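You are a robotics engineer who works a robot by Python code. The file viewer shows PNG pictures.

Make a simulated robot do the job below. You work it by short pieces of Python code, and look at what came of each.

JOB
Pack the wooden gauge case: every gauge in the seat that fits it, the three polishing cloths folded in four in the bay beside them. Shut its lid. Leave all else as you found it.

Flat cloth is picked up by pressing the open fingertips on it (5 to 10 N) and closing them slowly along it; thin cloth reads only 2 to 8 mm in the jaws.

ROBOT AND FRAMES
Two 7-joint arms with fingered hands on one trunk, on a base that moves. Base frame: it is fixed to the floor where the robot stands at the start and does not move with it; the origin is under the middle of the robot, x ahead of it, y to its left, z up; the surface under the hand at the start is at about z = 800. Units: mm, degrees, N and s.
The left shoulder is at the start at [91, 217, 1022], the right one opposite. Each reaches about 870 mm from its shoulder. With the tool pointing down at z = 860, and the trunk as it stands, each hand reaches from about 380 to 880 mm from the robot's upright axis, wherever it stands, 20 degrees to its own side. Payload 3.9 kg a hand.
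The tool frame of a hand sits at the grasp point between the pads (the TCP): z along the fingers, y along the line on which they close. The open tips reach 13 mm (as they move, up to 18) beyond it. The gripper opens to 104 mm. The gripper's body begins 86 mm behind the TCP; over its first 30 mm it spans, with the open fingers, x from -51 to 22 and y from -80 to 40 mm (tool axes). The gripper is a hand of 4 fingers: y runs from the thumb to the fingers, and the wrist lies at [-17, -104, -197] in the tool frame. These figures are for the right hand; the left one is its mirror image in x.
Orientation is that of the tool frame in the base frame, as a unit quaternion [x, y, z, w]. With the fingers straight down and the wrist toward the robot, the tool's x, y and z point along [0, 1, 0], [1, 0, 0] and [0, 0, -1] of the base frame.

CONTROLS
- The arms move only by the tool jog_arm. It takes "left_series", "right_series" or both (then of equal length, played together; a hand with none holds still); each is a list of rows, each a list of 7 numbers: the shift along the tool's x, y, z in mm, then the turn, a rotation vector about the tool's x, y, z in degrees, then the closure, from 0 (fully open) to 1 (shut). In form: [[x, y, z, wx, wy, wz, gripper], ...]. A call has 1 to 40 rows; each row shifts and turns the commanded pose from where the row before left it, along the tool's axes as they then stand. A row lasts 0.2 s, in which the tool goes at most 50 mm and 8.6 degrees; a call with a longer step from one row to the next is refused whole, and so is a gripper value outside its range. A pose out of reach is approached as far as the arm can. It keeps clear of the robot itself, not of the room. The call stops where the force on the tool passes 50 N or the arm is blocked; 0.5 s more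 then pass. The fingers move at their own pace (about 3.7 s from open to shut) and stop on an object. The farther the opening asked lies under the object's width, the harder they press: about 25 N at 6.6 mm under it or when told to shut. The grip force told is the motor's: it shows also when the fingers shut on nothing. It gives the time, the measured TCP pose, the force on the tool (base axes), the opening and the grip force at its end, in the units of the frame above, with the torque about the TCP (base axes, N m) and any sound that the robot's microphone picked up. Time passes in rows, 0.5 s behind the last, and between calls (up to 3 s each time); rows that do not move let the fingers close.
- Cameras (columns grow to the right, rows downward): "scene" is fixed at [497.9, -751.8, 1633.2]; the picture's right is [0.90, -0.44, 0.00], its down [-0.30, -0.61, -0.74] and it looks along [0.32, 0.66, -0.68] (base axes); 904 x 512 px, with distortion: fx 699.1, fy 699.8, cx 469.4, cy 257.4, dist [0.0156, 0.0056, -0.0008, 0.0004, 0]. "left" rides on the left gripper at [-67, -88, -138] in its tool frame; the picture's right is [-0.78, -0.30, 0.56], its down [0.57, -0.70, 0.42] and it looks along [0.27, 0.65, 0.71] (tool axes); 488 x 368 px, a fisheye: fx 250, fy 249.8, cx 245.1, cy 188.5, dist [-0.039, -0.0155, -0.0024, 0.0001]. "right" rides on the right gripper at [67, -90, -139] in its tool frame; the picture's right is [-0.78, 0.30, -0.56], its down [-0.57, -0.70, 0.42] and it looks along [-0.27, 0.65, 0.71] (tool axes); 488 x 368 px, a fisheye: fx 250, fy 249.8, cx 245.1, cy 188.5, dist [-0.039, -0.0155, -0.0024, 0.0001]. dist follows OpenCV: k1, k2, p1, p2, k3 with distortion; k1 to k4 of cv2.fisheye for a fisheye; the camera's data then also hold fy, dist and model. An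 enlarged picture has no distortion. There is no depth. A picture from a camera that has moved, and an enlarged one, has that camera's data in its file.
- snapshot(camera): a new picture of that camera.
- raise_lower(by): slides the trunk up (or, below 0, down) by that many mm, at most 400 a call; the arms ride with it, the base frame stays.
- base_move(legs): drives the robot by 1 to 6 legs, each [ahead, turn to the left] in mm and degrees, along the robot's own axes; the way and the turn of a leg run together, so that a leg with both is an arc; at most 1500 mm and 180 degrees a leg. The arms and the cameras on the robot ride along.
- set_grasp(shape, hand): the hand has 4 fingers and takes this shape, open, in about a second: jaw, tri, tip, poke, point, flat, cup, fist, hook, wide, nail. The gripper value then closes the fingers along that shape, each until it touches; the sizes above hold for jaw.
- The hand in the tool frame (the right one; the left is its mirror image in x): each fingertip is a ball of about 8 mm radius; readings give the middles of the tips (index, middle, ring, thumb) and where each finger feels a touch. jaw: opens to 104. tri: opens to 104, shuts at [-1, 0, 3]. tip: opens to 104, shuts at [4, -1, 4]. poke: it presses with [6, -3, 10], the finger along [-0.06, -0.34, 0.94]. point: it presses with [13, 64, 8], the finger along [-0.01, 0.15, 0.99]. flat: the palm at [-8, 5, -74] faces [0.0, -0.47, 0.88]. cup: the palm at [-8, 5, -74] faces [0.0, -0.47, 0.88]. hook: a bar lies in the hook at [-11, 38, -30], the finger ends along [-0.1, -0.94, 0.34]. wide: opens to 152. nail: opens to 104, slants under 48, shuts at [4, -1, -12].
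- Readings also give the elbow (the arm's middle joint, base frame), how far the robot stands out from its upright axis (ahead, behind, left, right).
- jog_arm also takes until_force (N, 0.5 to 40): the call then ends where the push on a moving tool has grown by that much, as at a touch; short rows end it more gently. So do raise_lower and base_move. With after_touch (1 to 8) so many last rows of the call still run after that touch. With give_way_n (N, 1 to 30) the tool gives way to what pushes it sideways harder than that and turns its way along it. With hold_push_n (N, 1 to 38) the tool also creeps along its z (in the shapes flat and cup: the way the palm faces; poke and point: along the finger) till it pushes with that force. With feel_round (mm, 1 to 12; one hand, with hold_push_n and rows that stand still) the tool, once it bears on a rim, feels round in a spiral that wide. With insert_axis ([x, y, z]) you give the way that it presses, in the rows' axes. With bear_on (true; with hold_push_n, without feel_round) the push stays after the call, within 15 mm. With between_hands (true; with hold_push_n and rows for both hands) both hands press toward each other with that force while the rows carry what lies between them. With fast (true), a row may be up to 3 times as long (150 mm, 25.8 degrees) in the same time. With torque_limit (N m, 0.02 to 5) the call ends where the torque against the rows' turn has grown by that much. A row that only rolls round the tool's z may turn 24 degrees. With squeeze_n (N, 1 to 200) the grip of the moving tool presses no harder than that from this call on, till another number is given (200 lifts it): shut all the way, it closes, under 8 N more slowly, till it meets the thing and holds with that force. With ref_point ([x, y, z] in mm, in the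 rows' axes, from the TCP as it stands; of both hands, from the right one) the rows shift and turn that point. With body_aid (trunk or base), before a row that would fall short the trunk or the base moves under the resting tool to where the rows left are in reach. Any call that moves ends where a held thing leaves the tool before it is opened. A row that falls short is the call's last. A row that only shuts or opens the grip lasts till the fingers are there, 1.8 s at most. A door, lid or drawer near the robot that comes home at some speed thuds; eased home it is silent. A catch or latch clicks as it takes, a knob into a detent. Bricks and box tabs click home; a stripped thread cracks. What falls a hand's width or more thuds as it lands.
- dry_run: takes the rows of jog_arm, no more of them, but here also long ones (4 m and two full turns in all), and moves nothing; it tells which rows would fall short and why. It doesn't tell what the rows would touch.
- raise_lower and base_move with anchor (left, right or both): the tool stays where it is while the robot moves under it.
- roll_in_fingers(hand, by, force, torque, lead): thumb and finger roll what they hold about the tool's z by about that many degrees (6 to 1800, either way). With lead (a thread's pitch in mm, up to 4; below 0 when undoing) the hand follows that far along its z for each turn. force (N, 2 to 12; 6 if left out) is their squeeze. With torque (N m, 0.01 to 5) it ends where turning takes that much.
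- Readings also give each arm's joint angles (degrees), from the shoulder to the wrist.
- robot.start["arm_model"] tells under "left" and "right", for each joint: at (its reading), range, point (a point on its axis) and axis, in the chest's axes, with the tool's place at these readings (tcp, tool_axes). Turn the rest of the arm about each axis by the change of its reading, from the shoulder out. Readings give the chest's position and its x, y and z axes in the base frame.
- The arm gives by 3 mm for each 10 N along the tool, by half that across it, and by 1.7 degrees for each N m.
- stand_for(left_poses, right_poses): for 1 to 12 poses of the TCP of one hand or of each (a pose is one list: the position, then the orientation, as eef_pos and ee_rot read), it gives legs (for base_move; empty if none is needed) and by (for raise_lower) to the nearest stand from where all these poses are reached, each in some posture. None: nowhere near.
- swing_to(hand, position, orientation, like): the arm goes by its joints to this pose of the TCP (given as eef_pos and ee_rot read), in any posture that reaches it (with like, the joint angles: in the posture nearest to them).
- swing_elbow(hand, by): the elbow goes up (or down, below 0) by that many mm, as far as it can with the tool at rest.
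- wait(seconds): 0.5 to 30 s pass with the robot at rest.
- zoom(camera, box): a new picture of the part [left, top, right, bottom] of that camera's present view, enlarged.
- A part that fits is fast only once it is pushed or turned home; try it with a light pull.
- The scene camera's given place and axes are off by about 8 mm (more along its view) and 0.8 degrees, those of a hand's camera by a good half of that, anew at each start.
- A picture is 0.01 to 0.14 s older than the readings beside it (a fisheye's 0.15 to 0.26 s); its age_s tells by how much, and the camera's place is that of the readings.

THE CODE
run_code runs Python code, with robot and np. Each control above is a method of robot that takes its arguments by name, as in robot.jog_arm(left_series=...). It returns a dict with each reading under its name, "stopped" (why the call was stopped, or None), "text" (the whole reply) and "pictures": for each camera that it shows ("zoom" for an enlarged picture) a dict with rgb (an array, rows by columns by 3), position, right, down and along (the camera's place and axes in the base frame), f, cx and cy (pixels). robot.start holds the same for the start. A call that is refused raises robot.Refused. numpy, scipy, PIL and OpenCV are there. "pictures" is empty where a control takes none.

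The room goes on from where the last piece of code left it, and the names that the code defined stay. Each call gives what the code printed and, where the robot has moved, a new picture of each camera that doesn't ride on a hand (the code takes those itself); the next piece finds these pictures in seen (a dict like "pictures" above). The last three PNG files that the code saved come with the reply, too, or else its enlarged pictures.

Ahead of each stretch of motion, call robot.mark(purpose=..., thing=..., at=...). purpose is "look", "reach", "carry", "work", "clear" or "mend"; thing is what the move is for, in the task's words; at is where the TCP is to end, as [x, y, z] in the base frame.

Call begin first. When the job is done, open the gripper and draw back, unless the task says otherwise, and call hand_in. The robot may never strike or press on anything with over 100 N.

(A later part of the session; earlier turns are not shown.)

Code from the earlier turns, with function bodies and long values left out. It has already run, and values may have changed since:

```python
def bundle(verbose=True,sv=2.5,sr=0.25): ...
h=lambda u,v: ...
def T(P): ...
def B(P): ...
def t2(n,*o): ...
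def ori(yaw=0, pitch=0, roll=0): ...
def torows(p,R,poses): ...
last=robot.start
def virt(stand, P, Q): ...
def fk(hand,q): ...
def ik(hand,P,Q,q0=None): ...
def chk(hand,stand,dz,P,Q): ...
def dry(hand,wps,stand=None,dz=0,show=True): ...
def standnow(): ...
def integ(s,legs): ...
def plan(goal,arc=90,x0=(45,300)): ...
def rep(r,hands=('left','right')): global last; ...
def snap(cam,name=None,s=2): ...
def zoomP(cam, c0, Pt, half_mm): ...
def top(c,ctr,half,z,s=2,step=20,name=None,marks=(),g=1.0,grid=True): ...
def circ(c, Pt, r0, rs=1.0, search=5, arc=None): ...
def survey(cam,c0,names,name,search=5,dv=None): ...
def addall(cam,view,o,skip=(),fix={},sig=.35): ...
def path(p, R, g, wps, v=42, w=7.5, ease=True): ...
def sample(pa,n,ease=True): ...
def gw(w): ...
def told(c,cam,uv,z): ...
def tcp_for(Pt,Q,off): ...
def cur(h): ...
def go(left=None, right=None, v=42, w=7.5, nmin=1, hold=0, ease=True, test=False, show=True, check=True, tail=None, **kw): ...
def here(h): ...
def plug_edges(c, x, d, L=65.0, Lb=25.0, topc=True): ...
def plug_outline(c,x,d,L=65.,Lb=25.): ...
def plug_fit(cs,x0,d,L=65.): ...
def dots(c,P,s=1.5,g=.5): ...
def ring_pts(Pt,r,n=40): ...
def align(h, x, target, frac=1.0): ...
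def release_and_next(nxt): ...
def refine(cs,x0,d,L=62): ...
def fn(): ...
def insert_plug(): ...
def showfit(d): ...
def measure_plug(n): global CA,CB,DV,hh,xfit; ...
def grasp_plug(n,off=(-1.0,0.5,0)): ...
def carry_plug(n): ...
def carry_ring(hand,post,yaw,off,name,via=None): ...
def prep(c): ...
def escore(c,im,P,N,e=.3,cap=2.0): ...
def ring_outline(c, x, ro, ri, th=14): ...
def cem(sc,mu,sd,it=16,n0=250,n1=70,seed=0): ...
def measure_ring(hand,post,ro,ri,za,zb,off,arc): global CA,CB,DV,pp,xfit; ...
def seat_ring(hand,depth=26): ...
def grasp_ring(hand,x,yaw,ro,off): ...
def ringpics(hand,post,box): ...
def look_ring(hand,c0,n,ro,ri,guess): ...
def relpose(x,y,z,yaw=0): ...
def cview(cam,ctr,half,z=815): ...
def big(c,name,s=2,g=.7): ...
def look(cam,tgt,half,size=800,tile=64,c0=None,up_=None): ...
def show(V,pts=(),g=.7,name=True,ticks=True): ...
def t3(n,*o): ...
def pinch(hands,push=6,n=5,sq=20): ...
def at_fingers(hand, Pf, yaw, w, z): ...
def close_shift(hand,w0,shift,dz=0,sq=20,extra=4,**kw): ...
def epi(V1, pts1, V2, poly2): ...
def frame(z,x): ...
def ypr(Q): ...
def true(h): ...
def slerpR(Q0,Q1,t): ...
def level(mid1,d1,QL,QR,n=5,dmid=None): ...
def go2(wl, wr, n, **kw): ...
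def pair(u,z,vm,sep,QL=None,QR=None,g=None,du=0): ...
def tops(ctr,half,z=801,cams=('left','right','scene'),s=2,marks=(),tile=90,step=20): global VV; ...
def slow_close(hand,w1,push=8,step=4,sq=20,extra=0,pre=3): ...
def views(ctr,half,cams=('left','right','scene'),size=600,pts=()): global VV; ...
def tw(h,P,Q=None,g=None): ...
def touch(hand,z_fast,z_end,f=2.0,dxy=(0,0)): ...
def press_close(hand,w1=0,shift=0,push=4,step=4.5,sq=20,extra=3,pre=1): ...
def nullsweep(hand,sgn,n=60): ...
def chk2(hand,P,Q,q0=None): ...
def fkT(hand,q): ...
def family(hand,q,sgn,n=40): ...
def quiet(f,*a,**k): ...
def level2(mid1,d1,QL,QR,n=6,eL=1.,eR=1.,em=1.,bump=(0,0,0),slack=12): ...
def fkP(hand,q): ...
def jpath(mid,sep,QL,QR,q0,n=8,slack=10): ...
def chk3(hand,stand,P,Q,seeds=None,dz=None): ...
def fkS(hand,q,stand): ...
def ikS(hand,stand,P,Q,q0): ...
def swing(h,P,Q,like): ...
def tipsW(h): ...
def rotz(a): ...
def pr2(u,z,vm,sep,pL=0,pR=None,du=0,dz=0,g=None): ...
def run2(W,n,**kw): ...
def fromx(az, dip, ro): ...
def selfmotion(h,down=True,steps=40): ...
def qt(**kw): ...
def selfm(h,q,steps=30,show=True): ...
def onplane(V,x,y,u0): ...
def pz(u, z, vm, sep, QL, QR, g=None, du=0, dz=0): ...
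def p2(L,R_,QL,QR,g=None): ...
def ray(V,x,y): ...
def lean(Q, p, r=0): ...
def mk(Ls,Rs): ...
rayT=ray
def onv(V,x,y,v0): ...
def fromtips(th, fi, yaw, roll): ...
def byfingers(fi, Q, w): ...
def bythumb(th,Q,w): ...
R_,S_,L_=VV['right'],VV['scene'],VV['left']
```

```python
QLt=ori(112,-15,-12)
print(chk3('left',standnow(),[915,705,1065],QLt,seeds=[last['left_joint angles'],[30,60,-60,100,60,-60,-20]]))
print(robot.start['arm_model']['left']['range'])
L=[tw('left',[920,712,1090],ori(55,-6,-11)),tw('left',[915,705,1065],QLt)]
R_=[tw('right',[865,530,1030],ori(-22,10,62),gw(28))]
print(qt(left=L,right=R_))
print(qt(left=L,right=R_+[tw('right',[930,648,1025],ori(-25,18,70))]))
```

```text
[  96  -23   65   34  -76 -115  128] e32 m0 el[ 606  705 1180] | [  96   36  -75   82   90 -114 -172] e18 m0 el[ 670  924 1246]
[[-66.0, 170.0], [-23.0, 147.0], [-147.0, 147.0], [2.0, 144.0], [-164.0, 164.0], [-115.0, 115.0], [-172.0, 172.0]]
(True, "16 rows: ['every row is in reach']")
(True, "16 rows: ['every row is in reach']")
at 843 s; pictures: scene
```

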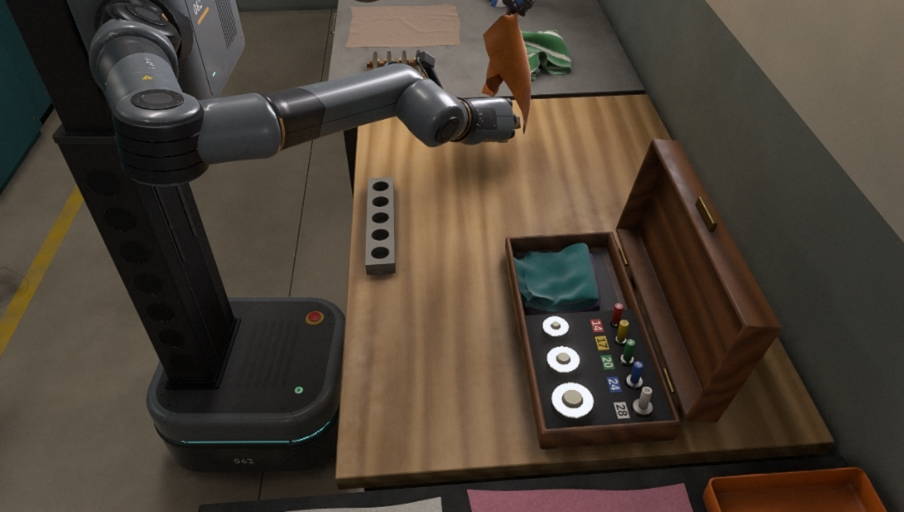

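```python
def track(hand,wps,n=12,q0=None,stand=None):
    stand=standnow() if stand is None else stand
    q=np.array(last[hand+'_joint angles'] if q0 is None else q0,float);P0=true(hand);Q0=cur(hand)[1]
    for P,Q in wps:
        for k in range(1,n+1):
            t=k/n;q,e,m,el=ikS(hand,stand,(1-t)*P0+t*np.array(P),slerpR(Q0,Q,t),q)
        P0=np.array(P,float);Q0=Q
        print('  ',np.round(q).astype(int),'e%.0f m%.0f'%(e,m),fkS(hand,q,stand)[2].round())
    return q
for Qx in [(112,-15,-12),(112,-15,-25),(100,-15,-25),(112,-25,-25),(112,-25,-12)]:
    print(Qx);track('left',[([920,712,1090],ori(55,Qx[1]*.6,Qx[2])),([915,705,1065],ori(*Qx))])
```

```text
(112, -15, -12)
   [ 116   50 -102   98   91  -83  133] e0 m32 [ 626.  966. 1342.]
   [ 130   25 -127   73  133  -85  170] e0 m2 [ 611.  834. 1372.]
(112, -15, -25)
   [103  58 -89 109  72 -84 145] e0 m27 [ 630. 1015. 1296.]
   [  96   24  -75   60   76 -115  172] e66 m0 [ 672.  862. 1231.]
(100, -15, -25)
   [103  58 -89 109  72 -84 145] e0 m27 [ 630. 1015. 1296.]
   [ 143   19 -139   89  134  -65  172] e0 m0 [ 564.  803. 1411.]
(112, -25, -25)
   [102  59 -87 108  77 -81 143] e0 m29 [ 627. 1023. 1294.]
   [  75   29  -50   79   53 -115  172] e73 m0 [ 672.  922. 1144.]
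(112, -25, -12)
   [ 115   52 -100   96   94  -81  130] e0 m34 [ 626.  976. 1337.]
   [ 133   31 -128   82  135  -74  172] e0 m0 [ 599.  863. 1393.]
at 843 s; pictures: none, as the robot has not moved
```

```python
for Qx in [(95,-15,-8),(90,-15,-10),(100,-15,-5)]:
    print(Qx);track('left',[([925,705,1090],ori(50,Qx[1]*.6,Qx[2])),([925,690,1060],ori(*Qx))])
for Qx in [(-40,18,70),(-50,18,70),(-45,20,60),(-60,20,70)]:
    print(Qx);track('right',[([850,545,1030],ori(*Qx)),([920,632,1020],ori(*Qx))])
```

```text
(95, -15, -8)
   [ 116   47 -102   93   93  -83  124] e0 m32 [ 631.  952. 1341.]
   [ 123   29 -116   74  121  -87  156] e0 m16 [ 630.  861. 1352.]
(90, -15, -10)
   [ 115   49 -101   95   91  -82  126] e0 m33 [ 630.  960. 1338.]
   [ 123   32 -115   78  116  -84  156] e0 m16 [ 629.  874. 1355.]
(100, -15, -5)
   [ 117   45 -103   90   95  -84  120] e0 m31 [ 632.  940. 1344.]
   [ 122   27 -116   67  125  -91  156] e0 m16 [ 633.  849. 1343.]
(-40, 18, 70)
   [  0  23 -26 125 -21 -35 102] e0 m19 [345. 358. 899.]
   [ 14  10 -32 105 -32 -36 109] e0 m33 [423. 419. 899.]
(-50, 18, 70)
   [ -1  13 -28 123 -37 -41 107] e0 m21 [340. 408. 885.]
   [ 15   7 -35 102 -47 -45 121] e0 m30 [427. 436. 898.]
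(-45, 20, 60)
   [  3  16 -29 126 -28 -51  95] e0 m18 [362. 391. 891.]
   [ 20  12 -37 106 -35 -54 109] e0 m35 [451. 415. 910.]
(-60, 20, 70)
   [  0   9 -32 119 -54 -48 117] e0 m25 [346. 426. 883.]
   [ 18   5 -38  98 -58 -55 129] e0 m28 [440. 447. 902.]
at 843 s; pictures: none, as the robot has not moved
```

```python
robot.mark(purpose='reach',thing='corner of the orange polishing cloth',at=B([915,632,1020]).tolist())
L=[tw('left',[925,705,1090],ori(50,-9,-9)),tw('left',[925,690,1060],ori(95,-15,-8))]
R_=[tw('right',[845,545,1035],ori(-36,14,64),gw(26))]
r=go(left=L,right=R_,nmin=17,hold=8)
print(r['left_joint angles'],r['right_joint angles'])
S0=snap('scene')
views([920,660,1000],120,cams=('right','scene','left'),size=660)
```

```text
t=848.3 stopped: None
  left T [ 928.9  689.1 1062.8] ypr [ 94.9 -14.9  -8. ] F [0.2 0.3 0. ] w 5.2 gf 19.8 {'left_mean force': [0.37, 0.22, -0.06]}
  right T [ 843.1  545.1 1033. ] ypr [-36.   13.9  64.1] F [-1.3  1.5  0.9] w 27.0 gf 0.0 {'right_mean force': [-0.66, 1.78, 0.93]}
[91.5, 32.3, -69.0, 75.8, 80.3, -114.8, 161.9] [12.4, 51.0, -36.2, 129.1, -14.9, -44.7, 126.9]
at 848 s; pictures: scene, p284.png
```

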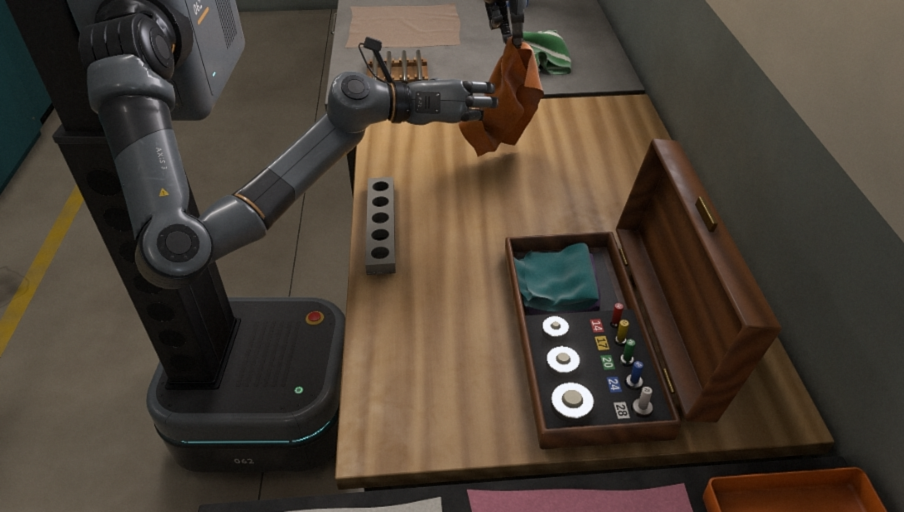

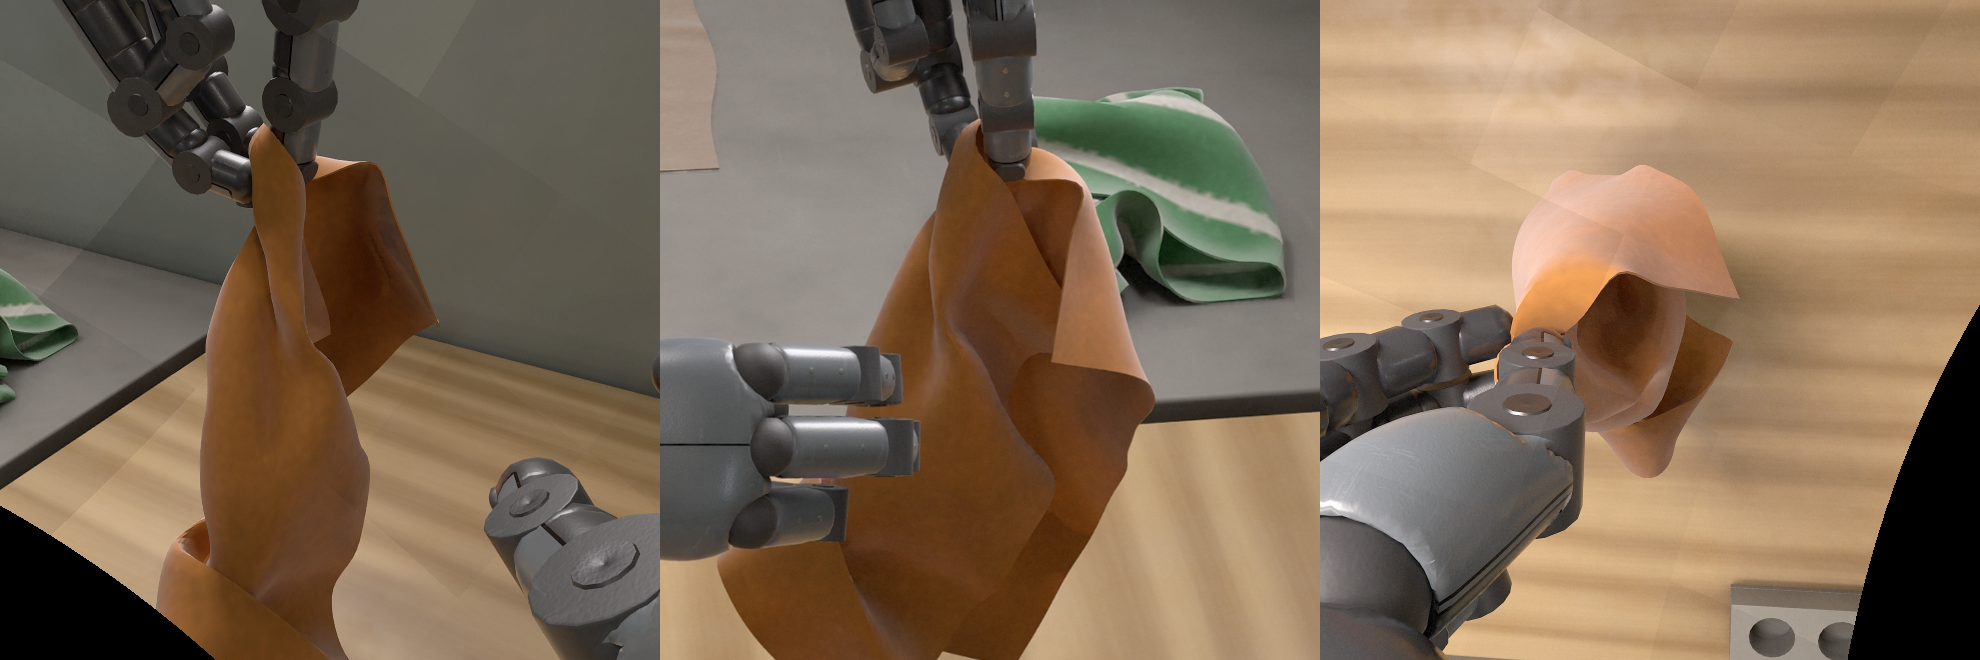

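```python
R_,S_,L_=VV['right'],VV['scene'],VV['left']
A=t3('A',(R_,438,324),(S_,392,361),(L_,419,297))
S0=snap('scene')
views([935,655,1020],80,cams=('right','scene','left'),size=660)
```

```text
A [ 935.7  626.3 1004.2] [1.7 1.7 3.1]
at 848 s; pictures: p285.png
```

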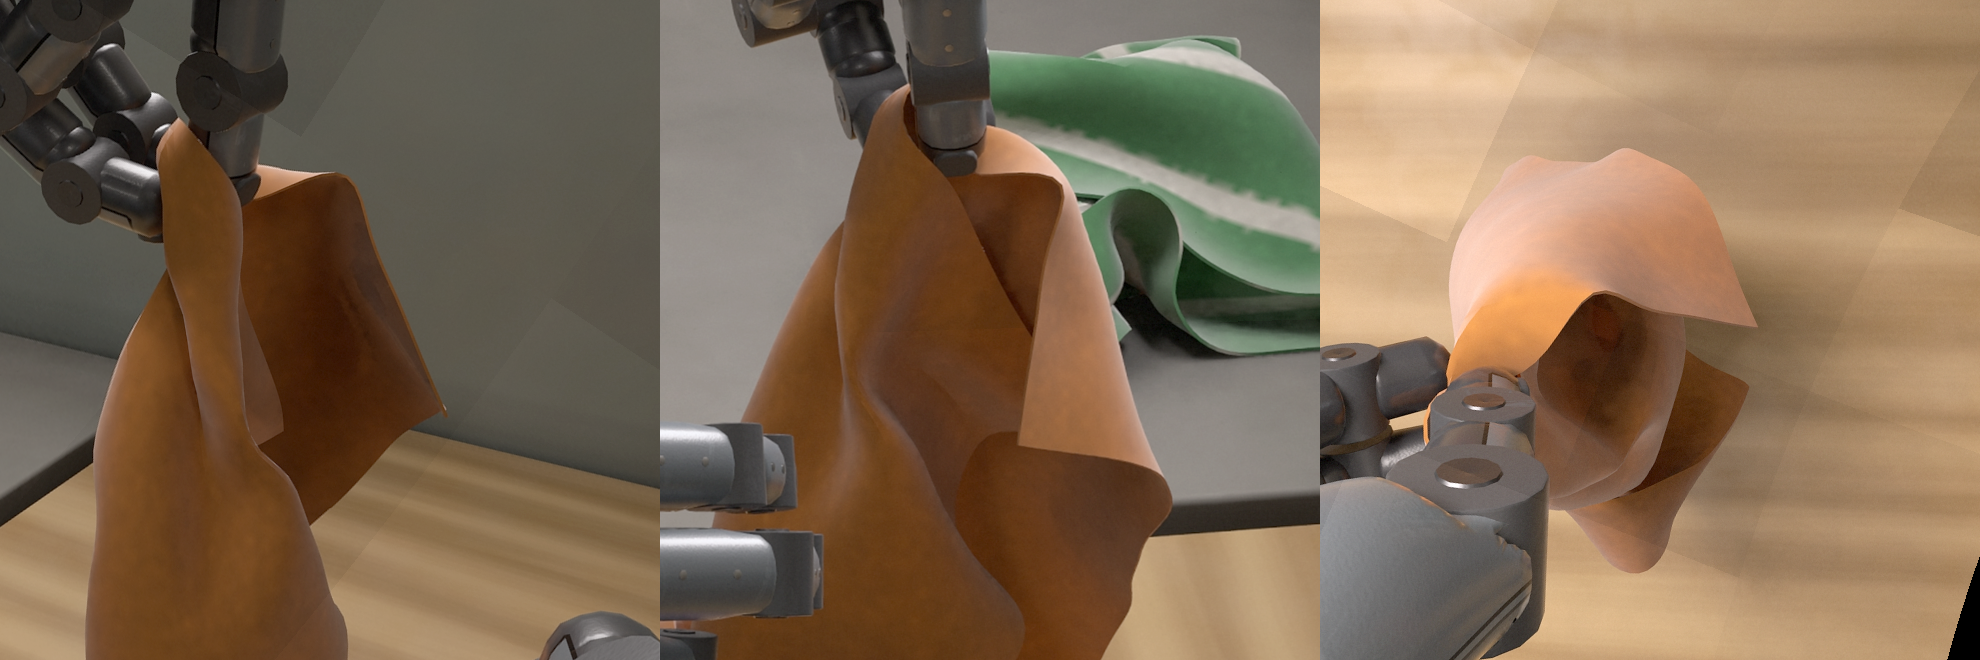

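```python
R_,S_,L_=VV['right'],VV['scene'],VV['left']
A=t3('A',(R_,446,413),(S_,358,445),(L_,438,327));t3('A rl',(R_,446,413),(L_,438,327));t3('A rs',(R_,446,413),(S_,358,445))
E1=epi(S_,[(365,390),(372,340),(383,265),(398,190)],L_,[(438,327),(400,322),(360,315),(320,301),(288,291)])
E2=epi(S_,[(400,451),(440,457),(480,467),(500,477)],L_,[(438,327),(420,280),(405,240),(385,195),(365,178),(305,150)])
E1b=epi(S_,[(365,390),(372,340),(383,265),(398,190)],R_,[(446,413),(425,360),(400,295),(375,235),(350,180)])
```

```text
A [ 935.3  626.  1004.2] [1.8 1.8 3.2]
A rl [ 933.9  626.  1004.9] [2.3 2.3]
A rs [ 936.9  624.7 1003.9] [0.3 0.3]
(365, 390) [ 937.4  628.3 1017.6] [1.8 1.8] [438. 327.]
(372, 340) [ 939.5  629.  1030.4] [1.5 1.5] [438. 327.]
(383, 265) [ 942.7  630.1 1049.5] [1. 1.] [438. 327.]
(398, 190) [ 946.4  631.  1068.5] [1. 1.] [438. 327.]
(400, 451) [948.9 634.6 996.2] [0. 0.] [413.1 261.6]
(440, 457) [959.6 639.4 991. ] [0. 0.] [395.7 219. ]
(480, 467) [972.2 652.7 979.9] [0. 0.] [348.3 170.2]
(500, 477) [978.7 665.4 969.6] [1.1 1.1] [305.7 150.3]
(365, 390) [ 939.8  631.9 1015.1] [0. 0.] [424.6 359.1]
(372, 340) [ 942.5  638.1 1025.2] [0. 0.] [406.3 311.5]
(383, 265) [ 946.9  648.1 1040. ] [0. 0.] [377.6 241.1]
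(398, 190) [ 952.3  658.7 1053.4] [0.9 0.9] [350.  180.1]
at 848 s; pictures: none, as the robot has not moved
```

```python
A=np.array([935.8,625.5,1004.]);e1=np.array([.23,.53,.82]);e2=np.array([.78,.46,-.42])
QR=ori(-49,17,70);zR=T(QR[:,2]*100)/100;yR=T(QR[:,1]*100)/100
Pp=A+17*e1+17*e2-3.3*zR;print(Pp,zR,yR)
R_=[tw('right',Pp-50*zR,QR,gw(24)),tw('right',Pp,QR,gw(24))]
print(qt(right=R_))
r=go(right=R_,v=22,hold=2)
print([t.round(1) for t in tipsW('right')])
S0=snap('scene')
views([945,638,1012],55,cams=('right','scene','left'),size=660)
```

```text
[ 950.4  640.5 1011.9] [ 0.8  0.5 -0.3] [ 0.6 -0.7  0.3]
(True, "4 rows: ['every row is in reach']")
t=850.5 stopped: None
  right T [ 948.5  640.7 1009.5] ypr [-48.7  17.1  69.6] F [-1.5  1.2  1.4] w 24.1 gf 0.1 {'right_mean force': [-0.66, 1.89, 1.16]}
[array([ 967.1,  632.5, 1023.2]), array([ 965.2,  624.2, 1006.3]), array([ 902.6,  602.5, 1000.2]), array([ 939.3,  656.4, 1004.7])]
at 851 s; pictures: scene, p286.png
```

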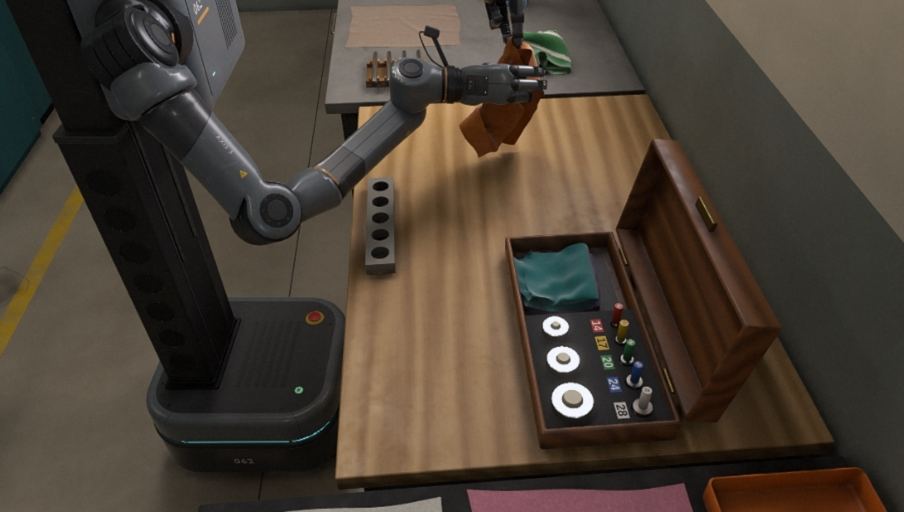

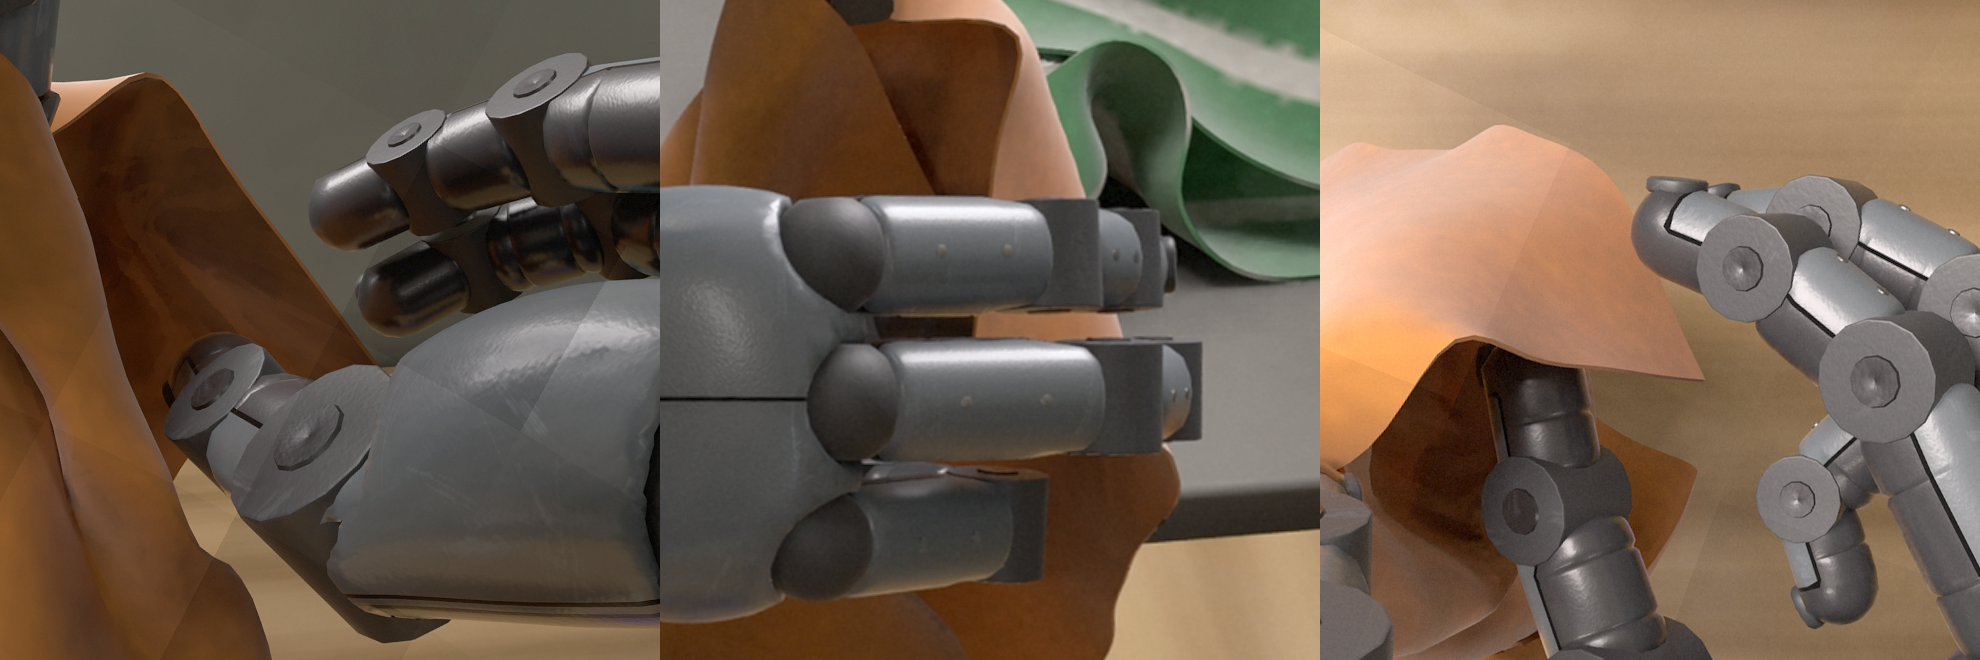

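```python
R_,S_,L_=VV['right'],VV['scene'],VV['left']
it=t3('index',(R_,346,212),(L_,358,232))
o,d=rayT(L_,385,380);print('A ray',o+d*(1004-o[2])/d[2])
print((it-A)@e1,(it-A)@e2)
```

```text
index [ 962.2  633.4 1025.8] [0.3 0.3]
A ray [ 934.9  628.3 1004. ]
28.106048792271388 15.086680770991496
at 851 s; pictures: none, as the robot has not moved
```

```python
r=go(right=[(here('right')+1.0*e2-0.5*e1,None,1.0)],nmin=5,hold=3,ease=False,squeeze_n=20)
print(r['right_fingertips'])
S0=snap('scene')
views([945,638,1012],55,cams=('right','left'),size=700)
```

```text
t=853.6 stopped: None
  right T [ 949.1  640.3 1008.5] ypr [-48.7  17.1  69.6] F [-1.3  1.3  1.3] w 2.2 gf 20.4 {'right_mean force': [-0.73, 1.65, 1.38]}
[[7.0, 7.6, 3.3], [-10.9, 6.2, 1.4], [-29.7, -6.0, -62.7], [0.7, -2.3, 0.1]]
at 854 s; pictures: scene, p287.png
```

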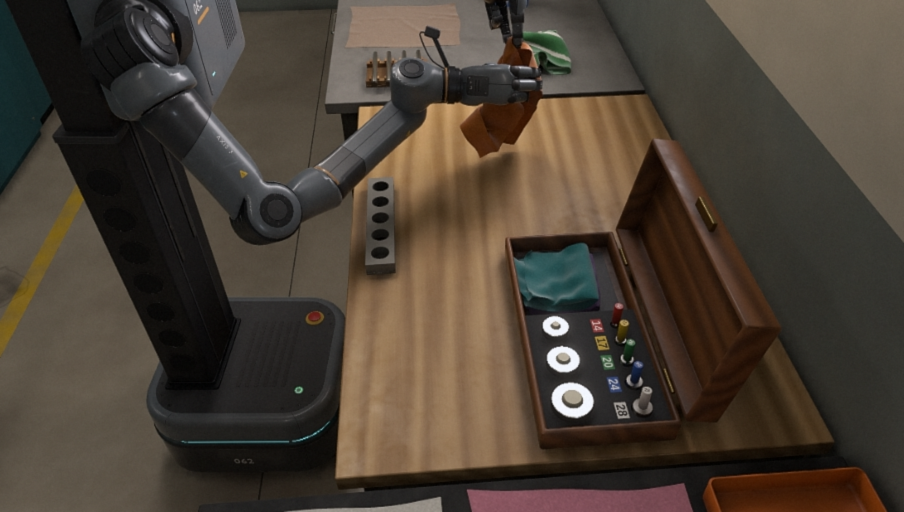

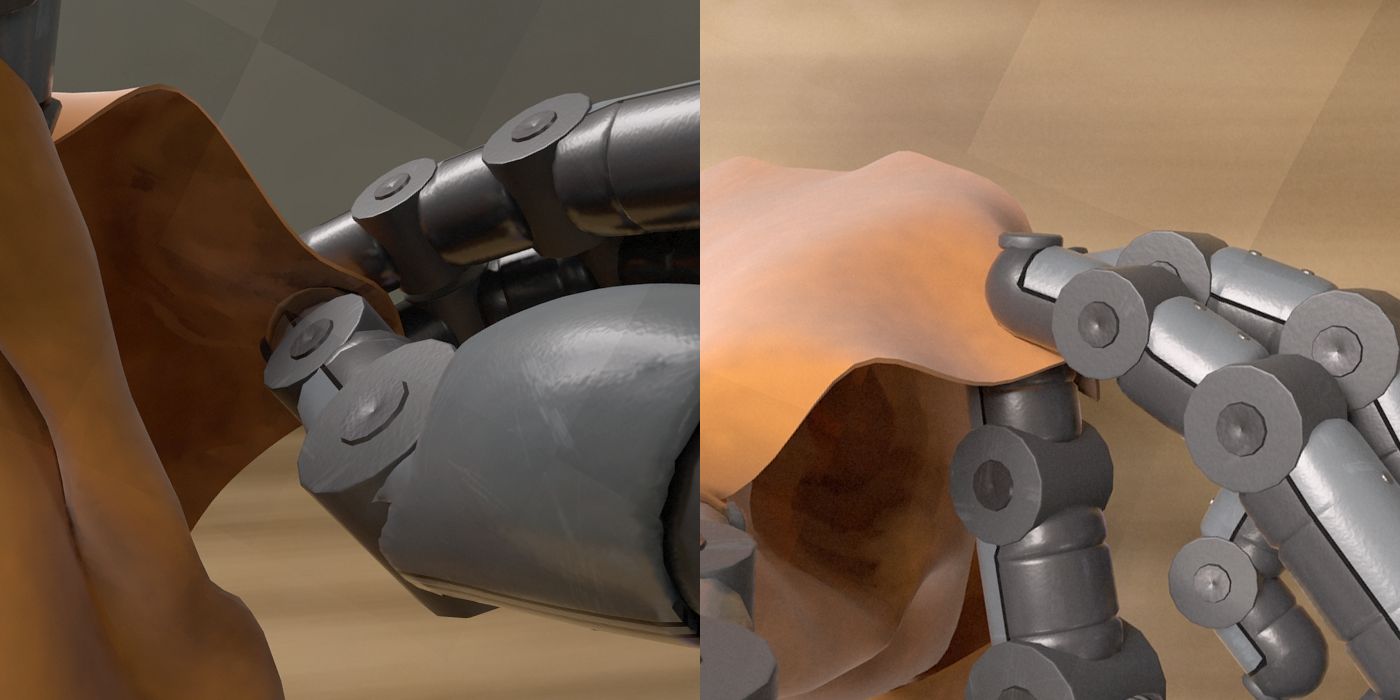

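```python
print(true('left'),true('right'),np.linalg.norm(true('left')-true('right')))
W=[p2([915,705,1075],[932,645,1045],ori(70,-10,-15),ori(-36,12,62)),
   p2([900,728,1090],[910,662,1090],ori(40,-5,-25),ori(-20,6,50)),
   p2([890,745,1100],[895,680,1122],ori(15,0,-35),ori(-8,0,36))]
print(run2(W,14,test=True))
robot.mark(purpose='carry',thing='orange polishing cloth',at=B([895,680,1122]).tolist())
r=run2(W,14)
print(r['left_joint angles'],r['right_joint angles'])
S0=snap('scene')
views([895,705,1020],140,cams=('right','scene','left'),size=660)
```

```text
[ 925.8  689.7 1059.8] [ 951.1  640.3 1010.5] 74.20891632942914
['every row is in reach']
True
t=856.9 stopped: None
  left T [ 893.6  744.3 1103.2] ypr [ 15.1  -0.3 -35.1] F [ 0.5  0.6 -0.8] w 5.2 gf 19.5 {}
  right T [ 893.2  680.7 1119.4] ypr [-8.  -0.  35.7] F [-0.2  1.   0. ] w 1.9 gf 19.8 {}
[83.6, 82.9, -76.8, 127.2, 58.4, -51.2, 111.4] [62.5, 40.5, -42.7, 111.0, 50.0, -74.0, 87.4]
at 858 s; pictures: scene, p288.png
```

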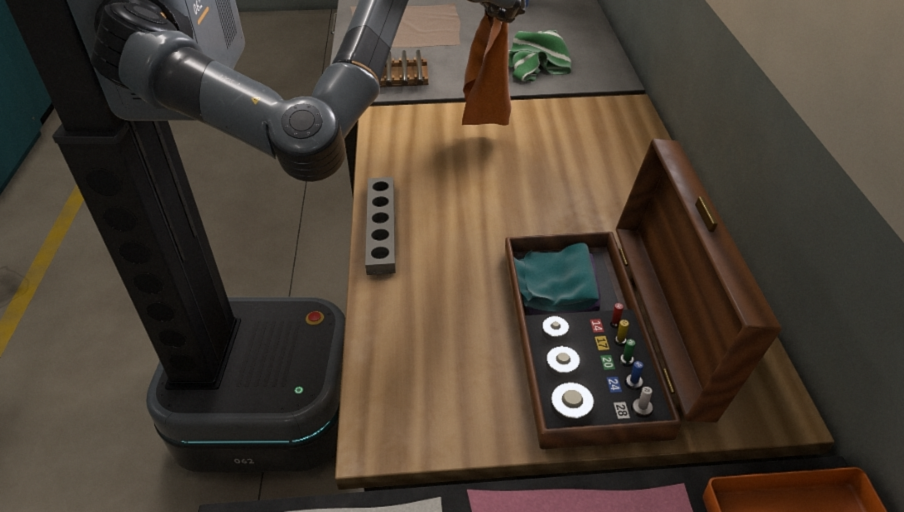

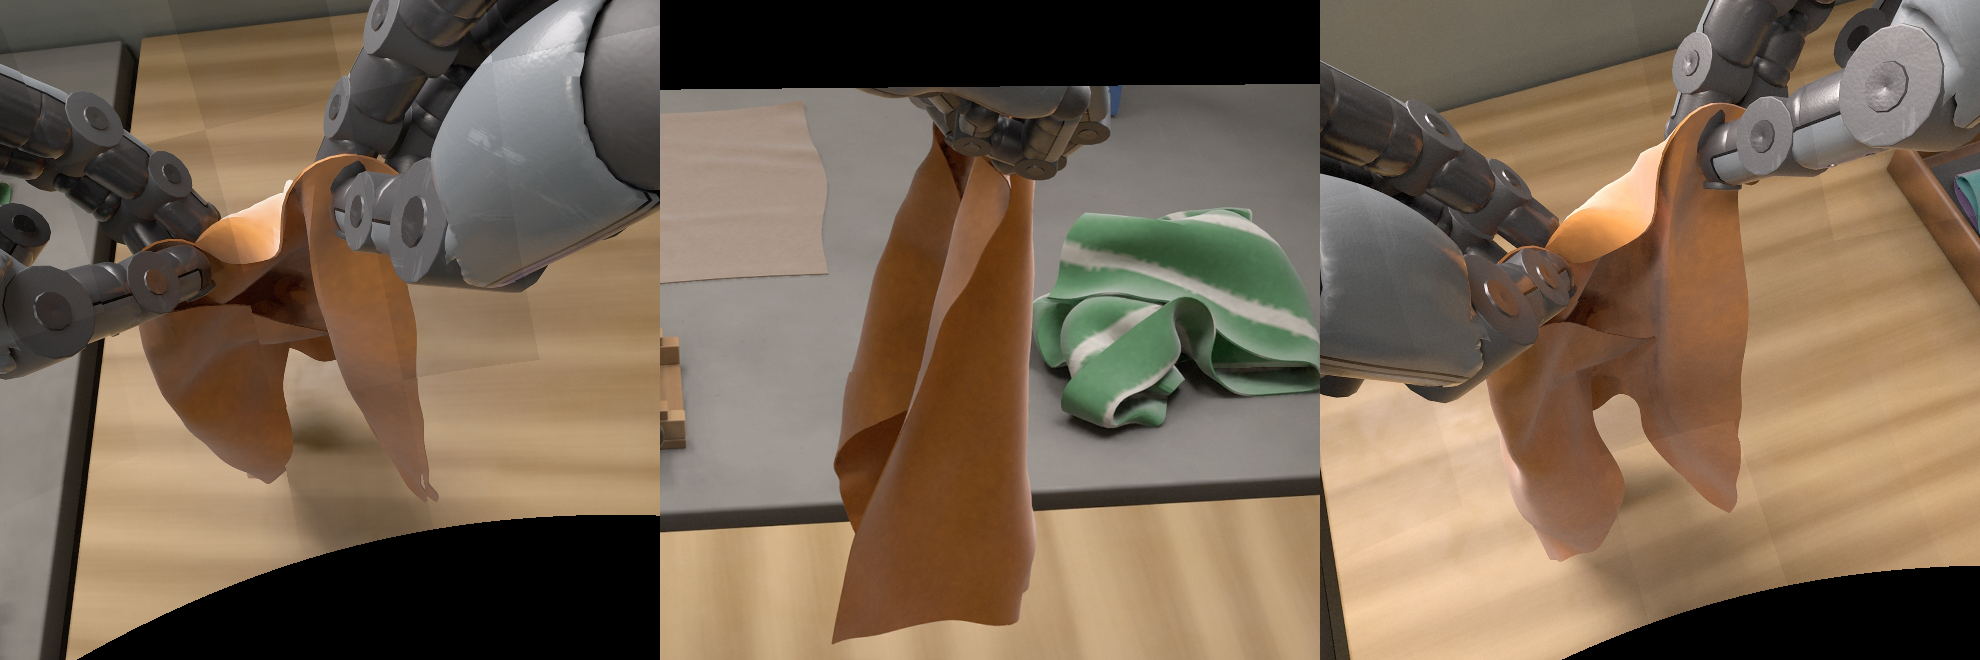

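```python
robot.mark(purpose='reach',thing='second corner of the orange polishing cloth',at=B([865,825,965]).tolist())
pl,pr_=true('left'),true('right');QL0,QR0=cur('left')[1],cur('right')[1]
W=[(tw('left',pl+[0,4,0],QL0,gw(16)),tw('right',pr_+[0,0,4],ori(-9,0,33))),
   (tw('left',[885,790,1105],ori(14,0,-42),gw(26)),tw('right',[895,682,1140],ori(-14,0,24))),
   (tw('left',[872,825,1040],ori(12,0,-52),gw(26)),tw('right',[895,685,1160],ori(-22,0,14))),
   (tw('left',[865,825,965],ori(10,0,-60),gw(26)),tw('right',[895,685,1165],ori(-25,0,10)))]
print(run2(W,12,test=True))
r=go(left=[W[0][0]],right=[W[0][1]],nmin=4,ease=False)
r=run2(W[1:],10,hold=8)
print(r['left_joint angles'],r['right_joint angles'])
S0=snap('scene')
views([895,690,980],190,cams=('left','scene','right'),size=660)
```

```text
['every row is in reach']
True
t=859.3 stopped: None
  left T [ 894.3  748.1 1103.4] ypr [ 15.2  -0.3 -35.1] F [ 0.4  0.1 -0.6] w 15.2 gf 0.1 {}
  right T [ 893.4  681.1 1123.2] ypr [-8.7  0.2 33.2] F [-0.1  1.4  0.2] w 1.9 gf 20.4 {}
t=862.9 stopped: None
  left T [868.5 824.8 967.7] ypr [ 10.2  -0.1 -60.1] F [ 0.1  0.1 -1.2] w 24.4 gf 0.0 {'left_mean force': [0.22, 0.18, -1.12]}
  right T [ 893.7  685.5 1161.9] ypr [-24.9  -0.1  10.1] F [-0.4  0.6  0.3] w 1.5 gf 20.2 {'right_mean force': [-0.17, 0.7, 0.36]}
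[17.9, 84.4, -45.0, 116.5, -1.1, -4.0, 146.1] [86.5, 29.4, -52.9, 94.4, 52.3, -104.6, 93.5]
at 863 s; pictures: scene, p289.png
```

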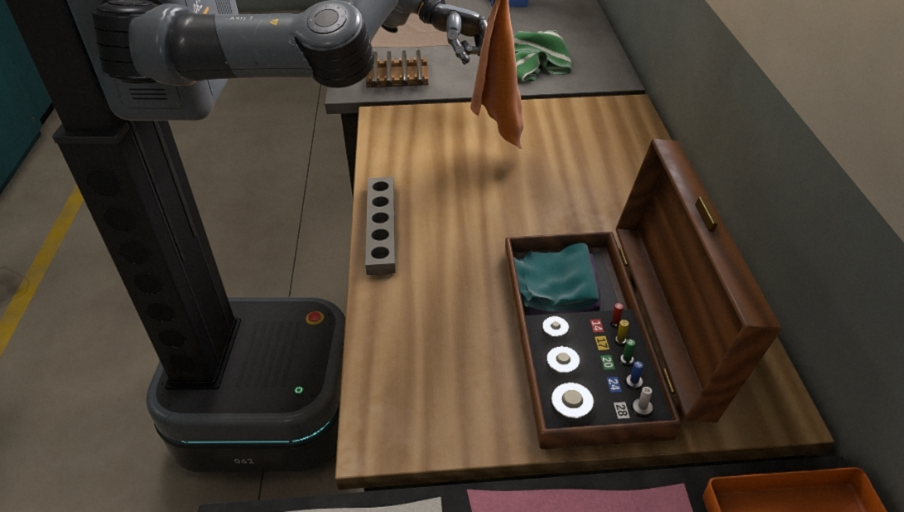

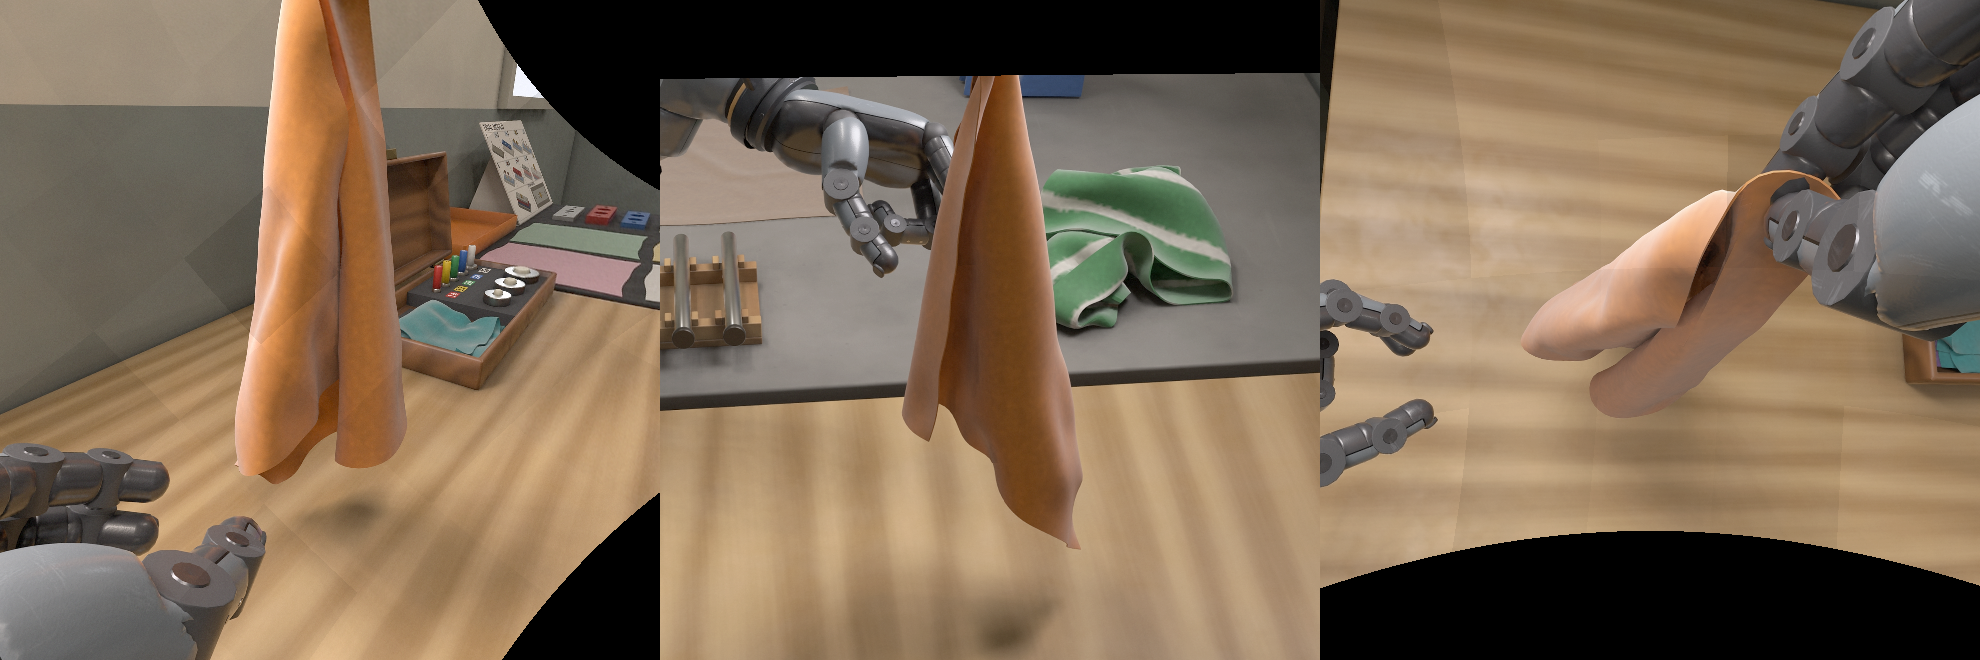

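```python
S0=snap('scene')
views([890,690,960],110,cams=('left','scene'),size=950)
V1=VV
views([890,690,1020],80,cams=('right',),size=900)
V1['right']=VV['right']
```

```text
at 863 s; pictures: p290.png, p291.png
```

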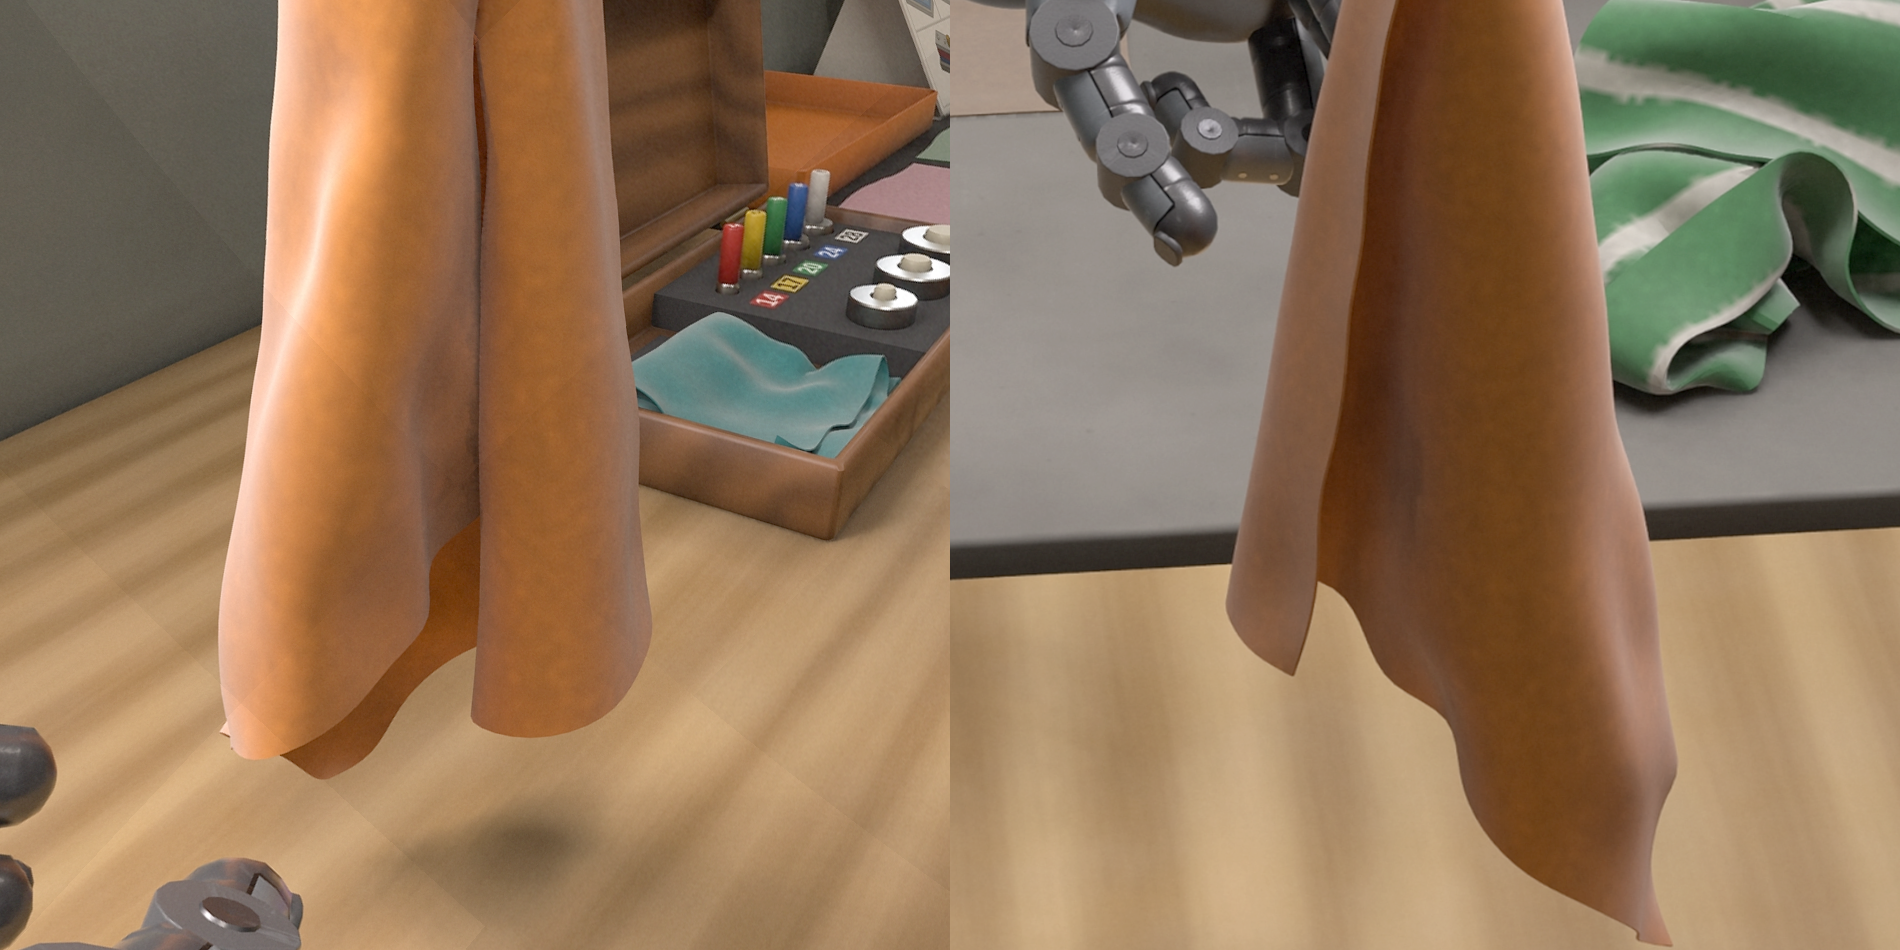

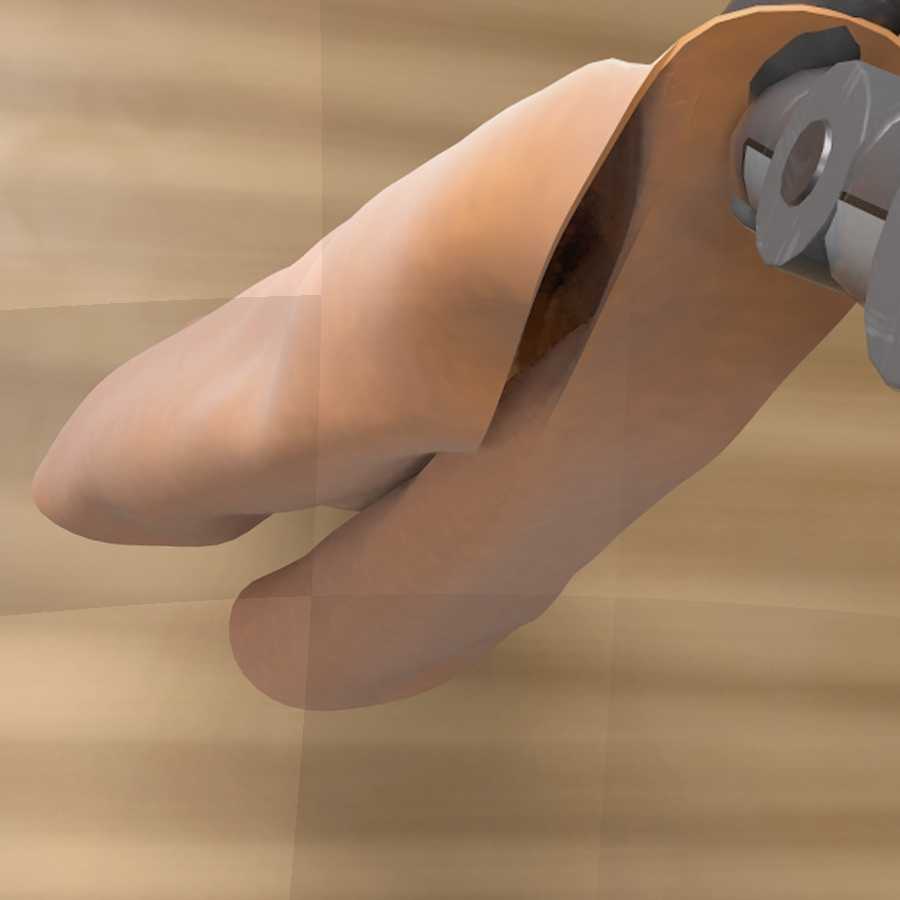

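```python
views([890,695,1075],100,cams=('left','right'),size=950)
```

```text
at 863 s; pictures: p292.png
```

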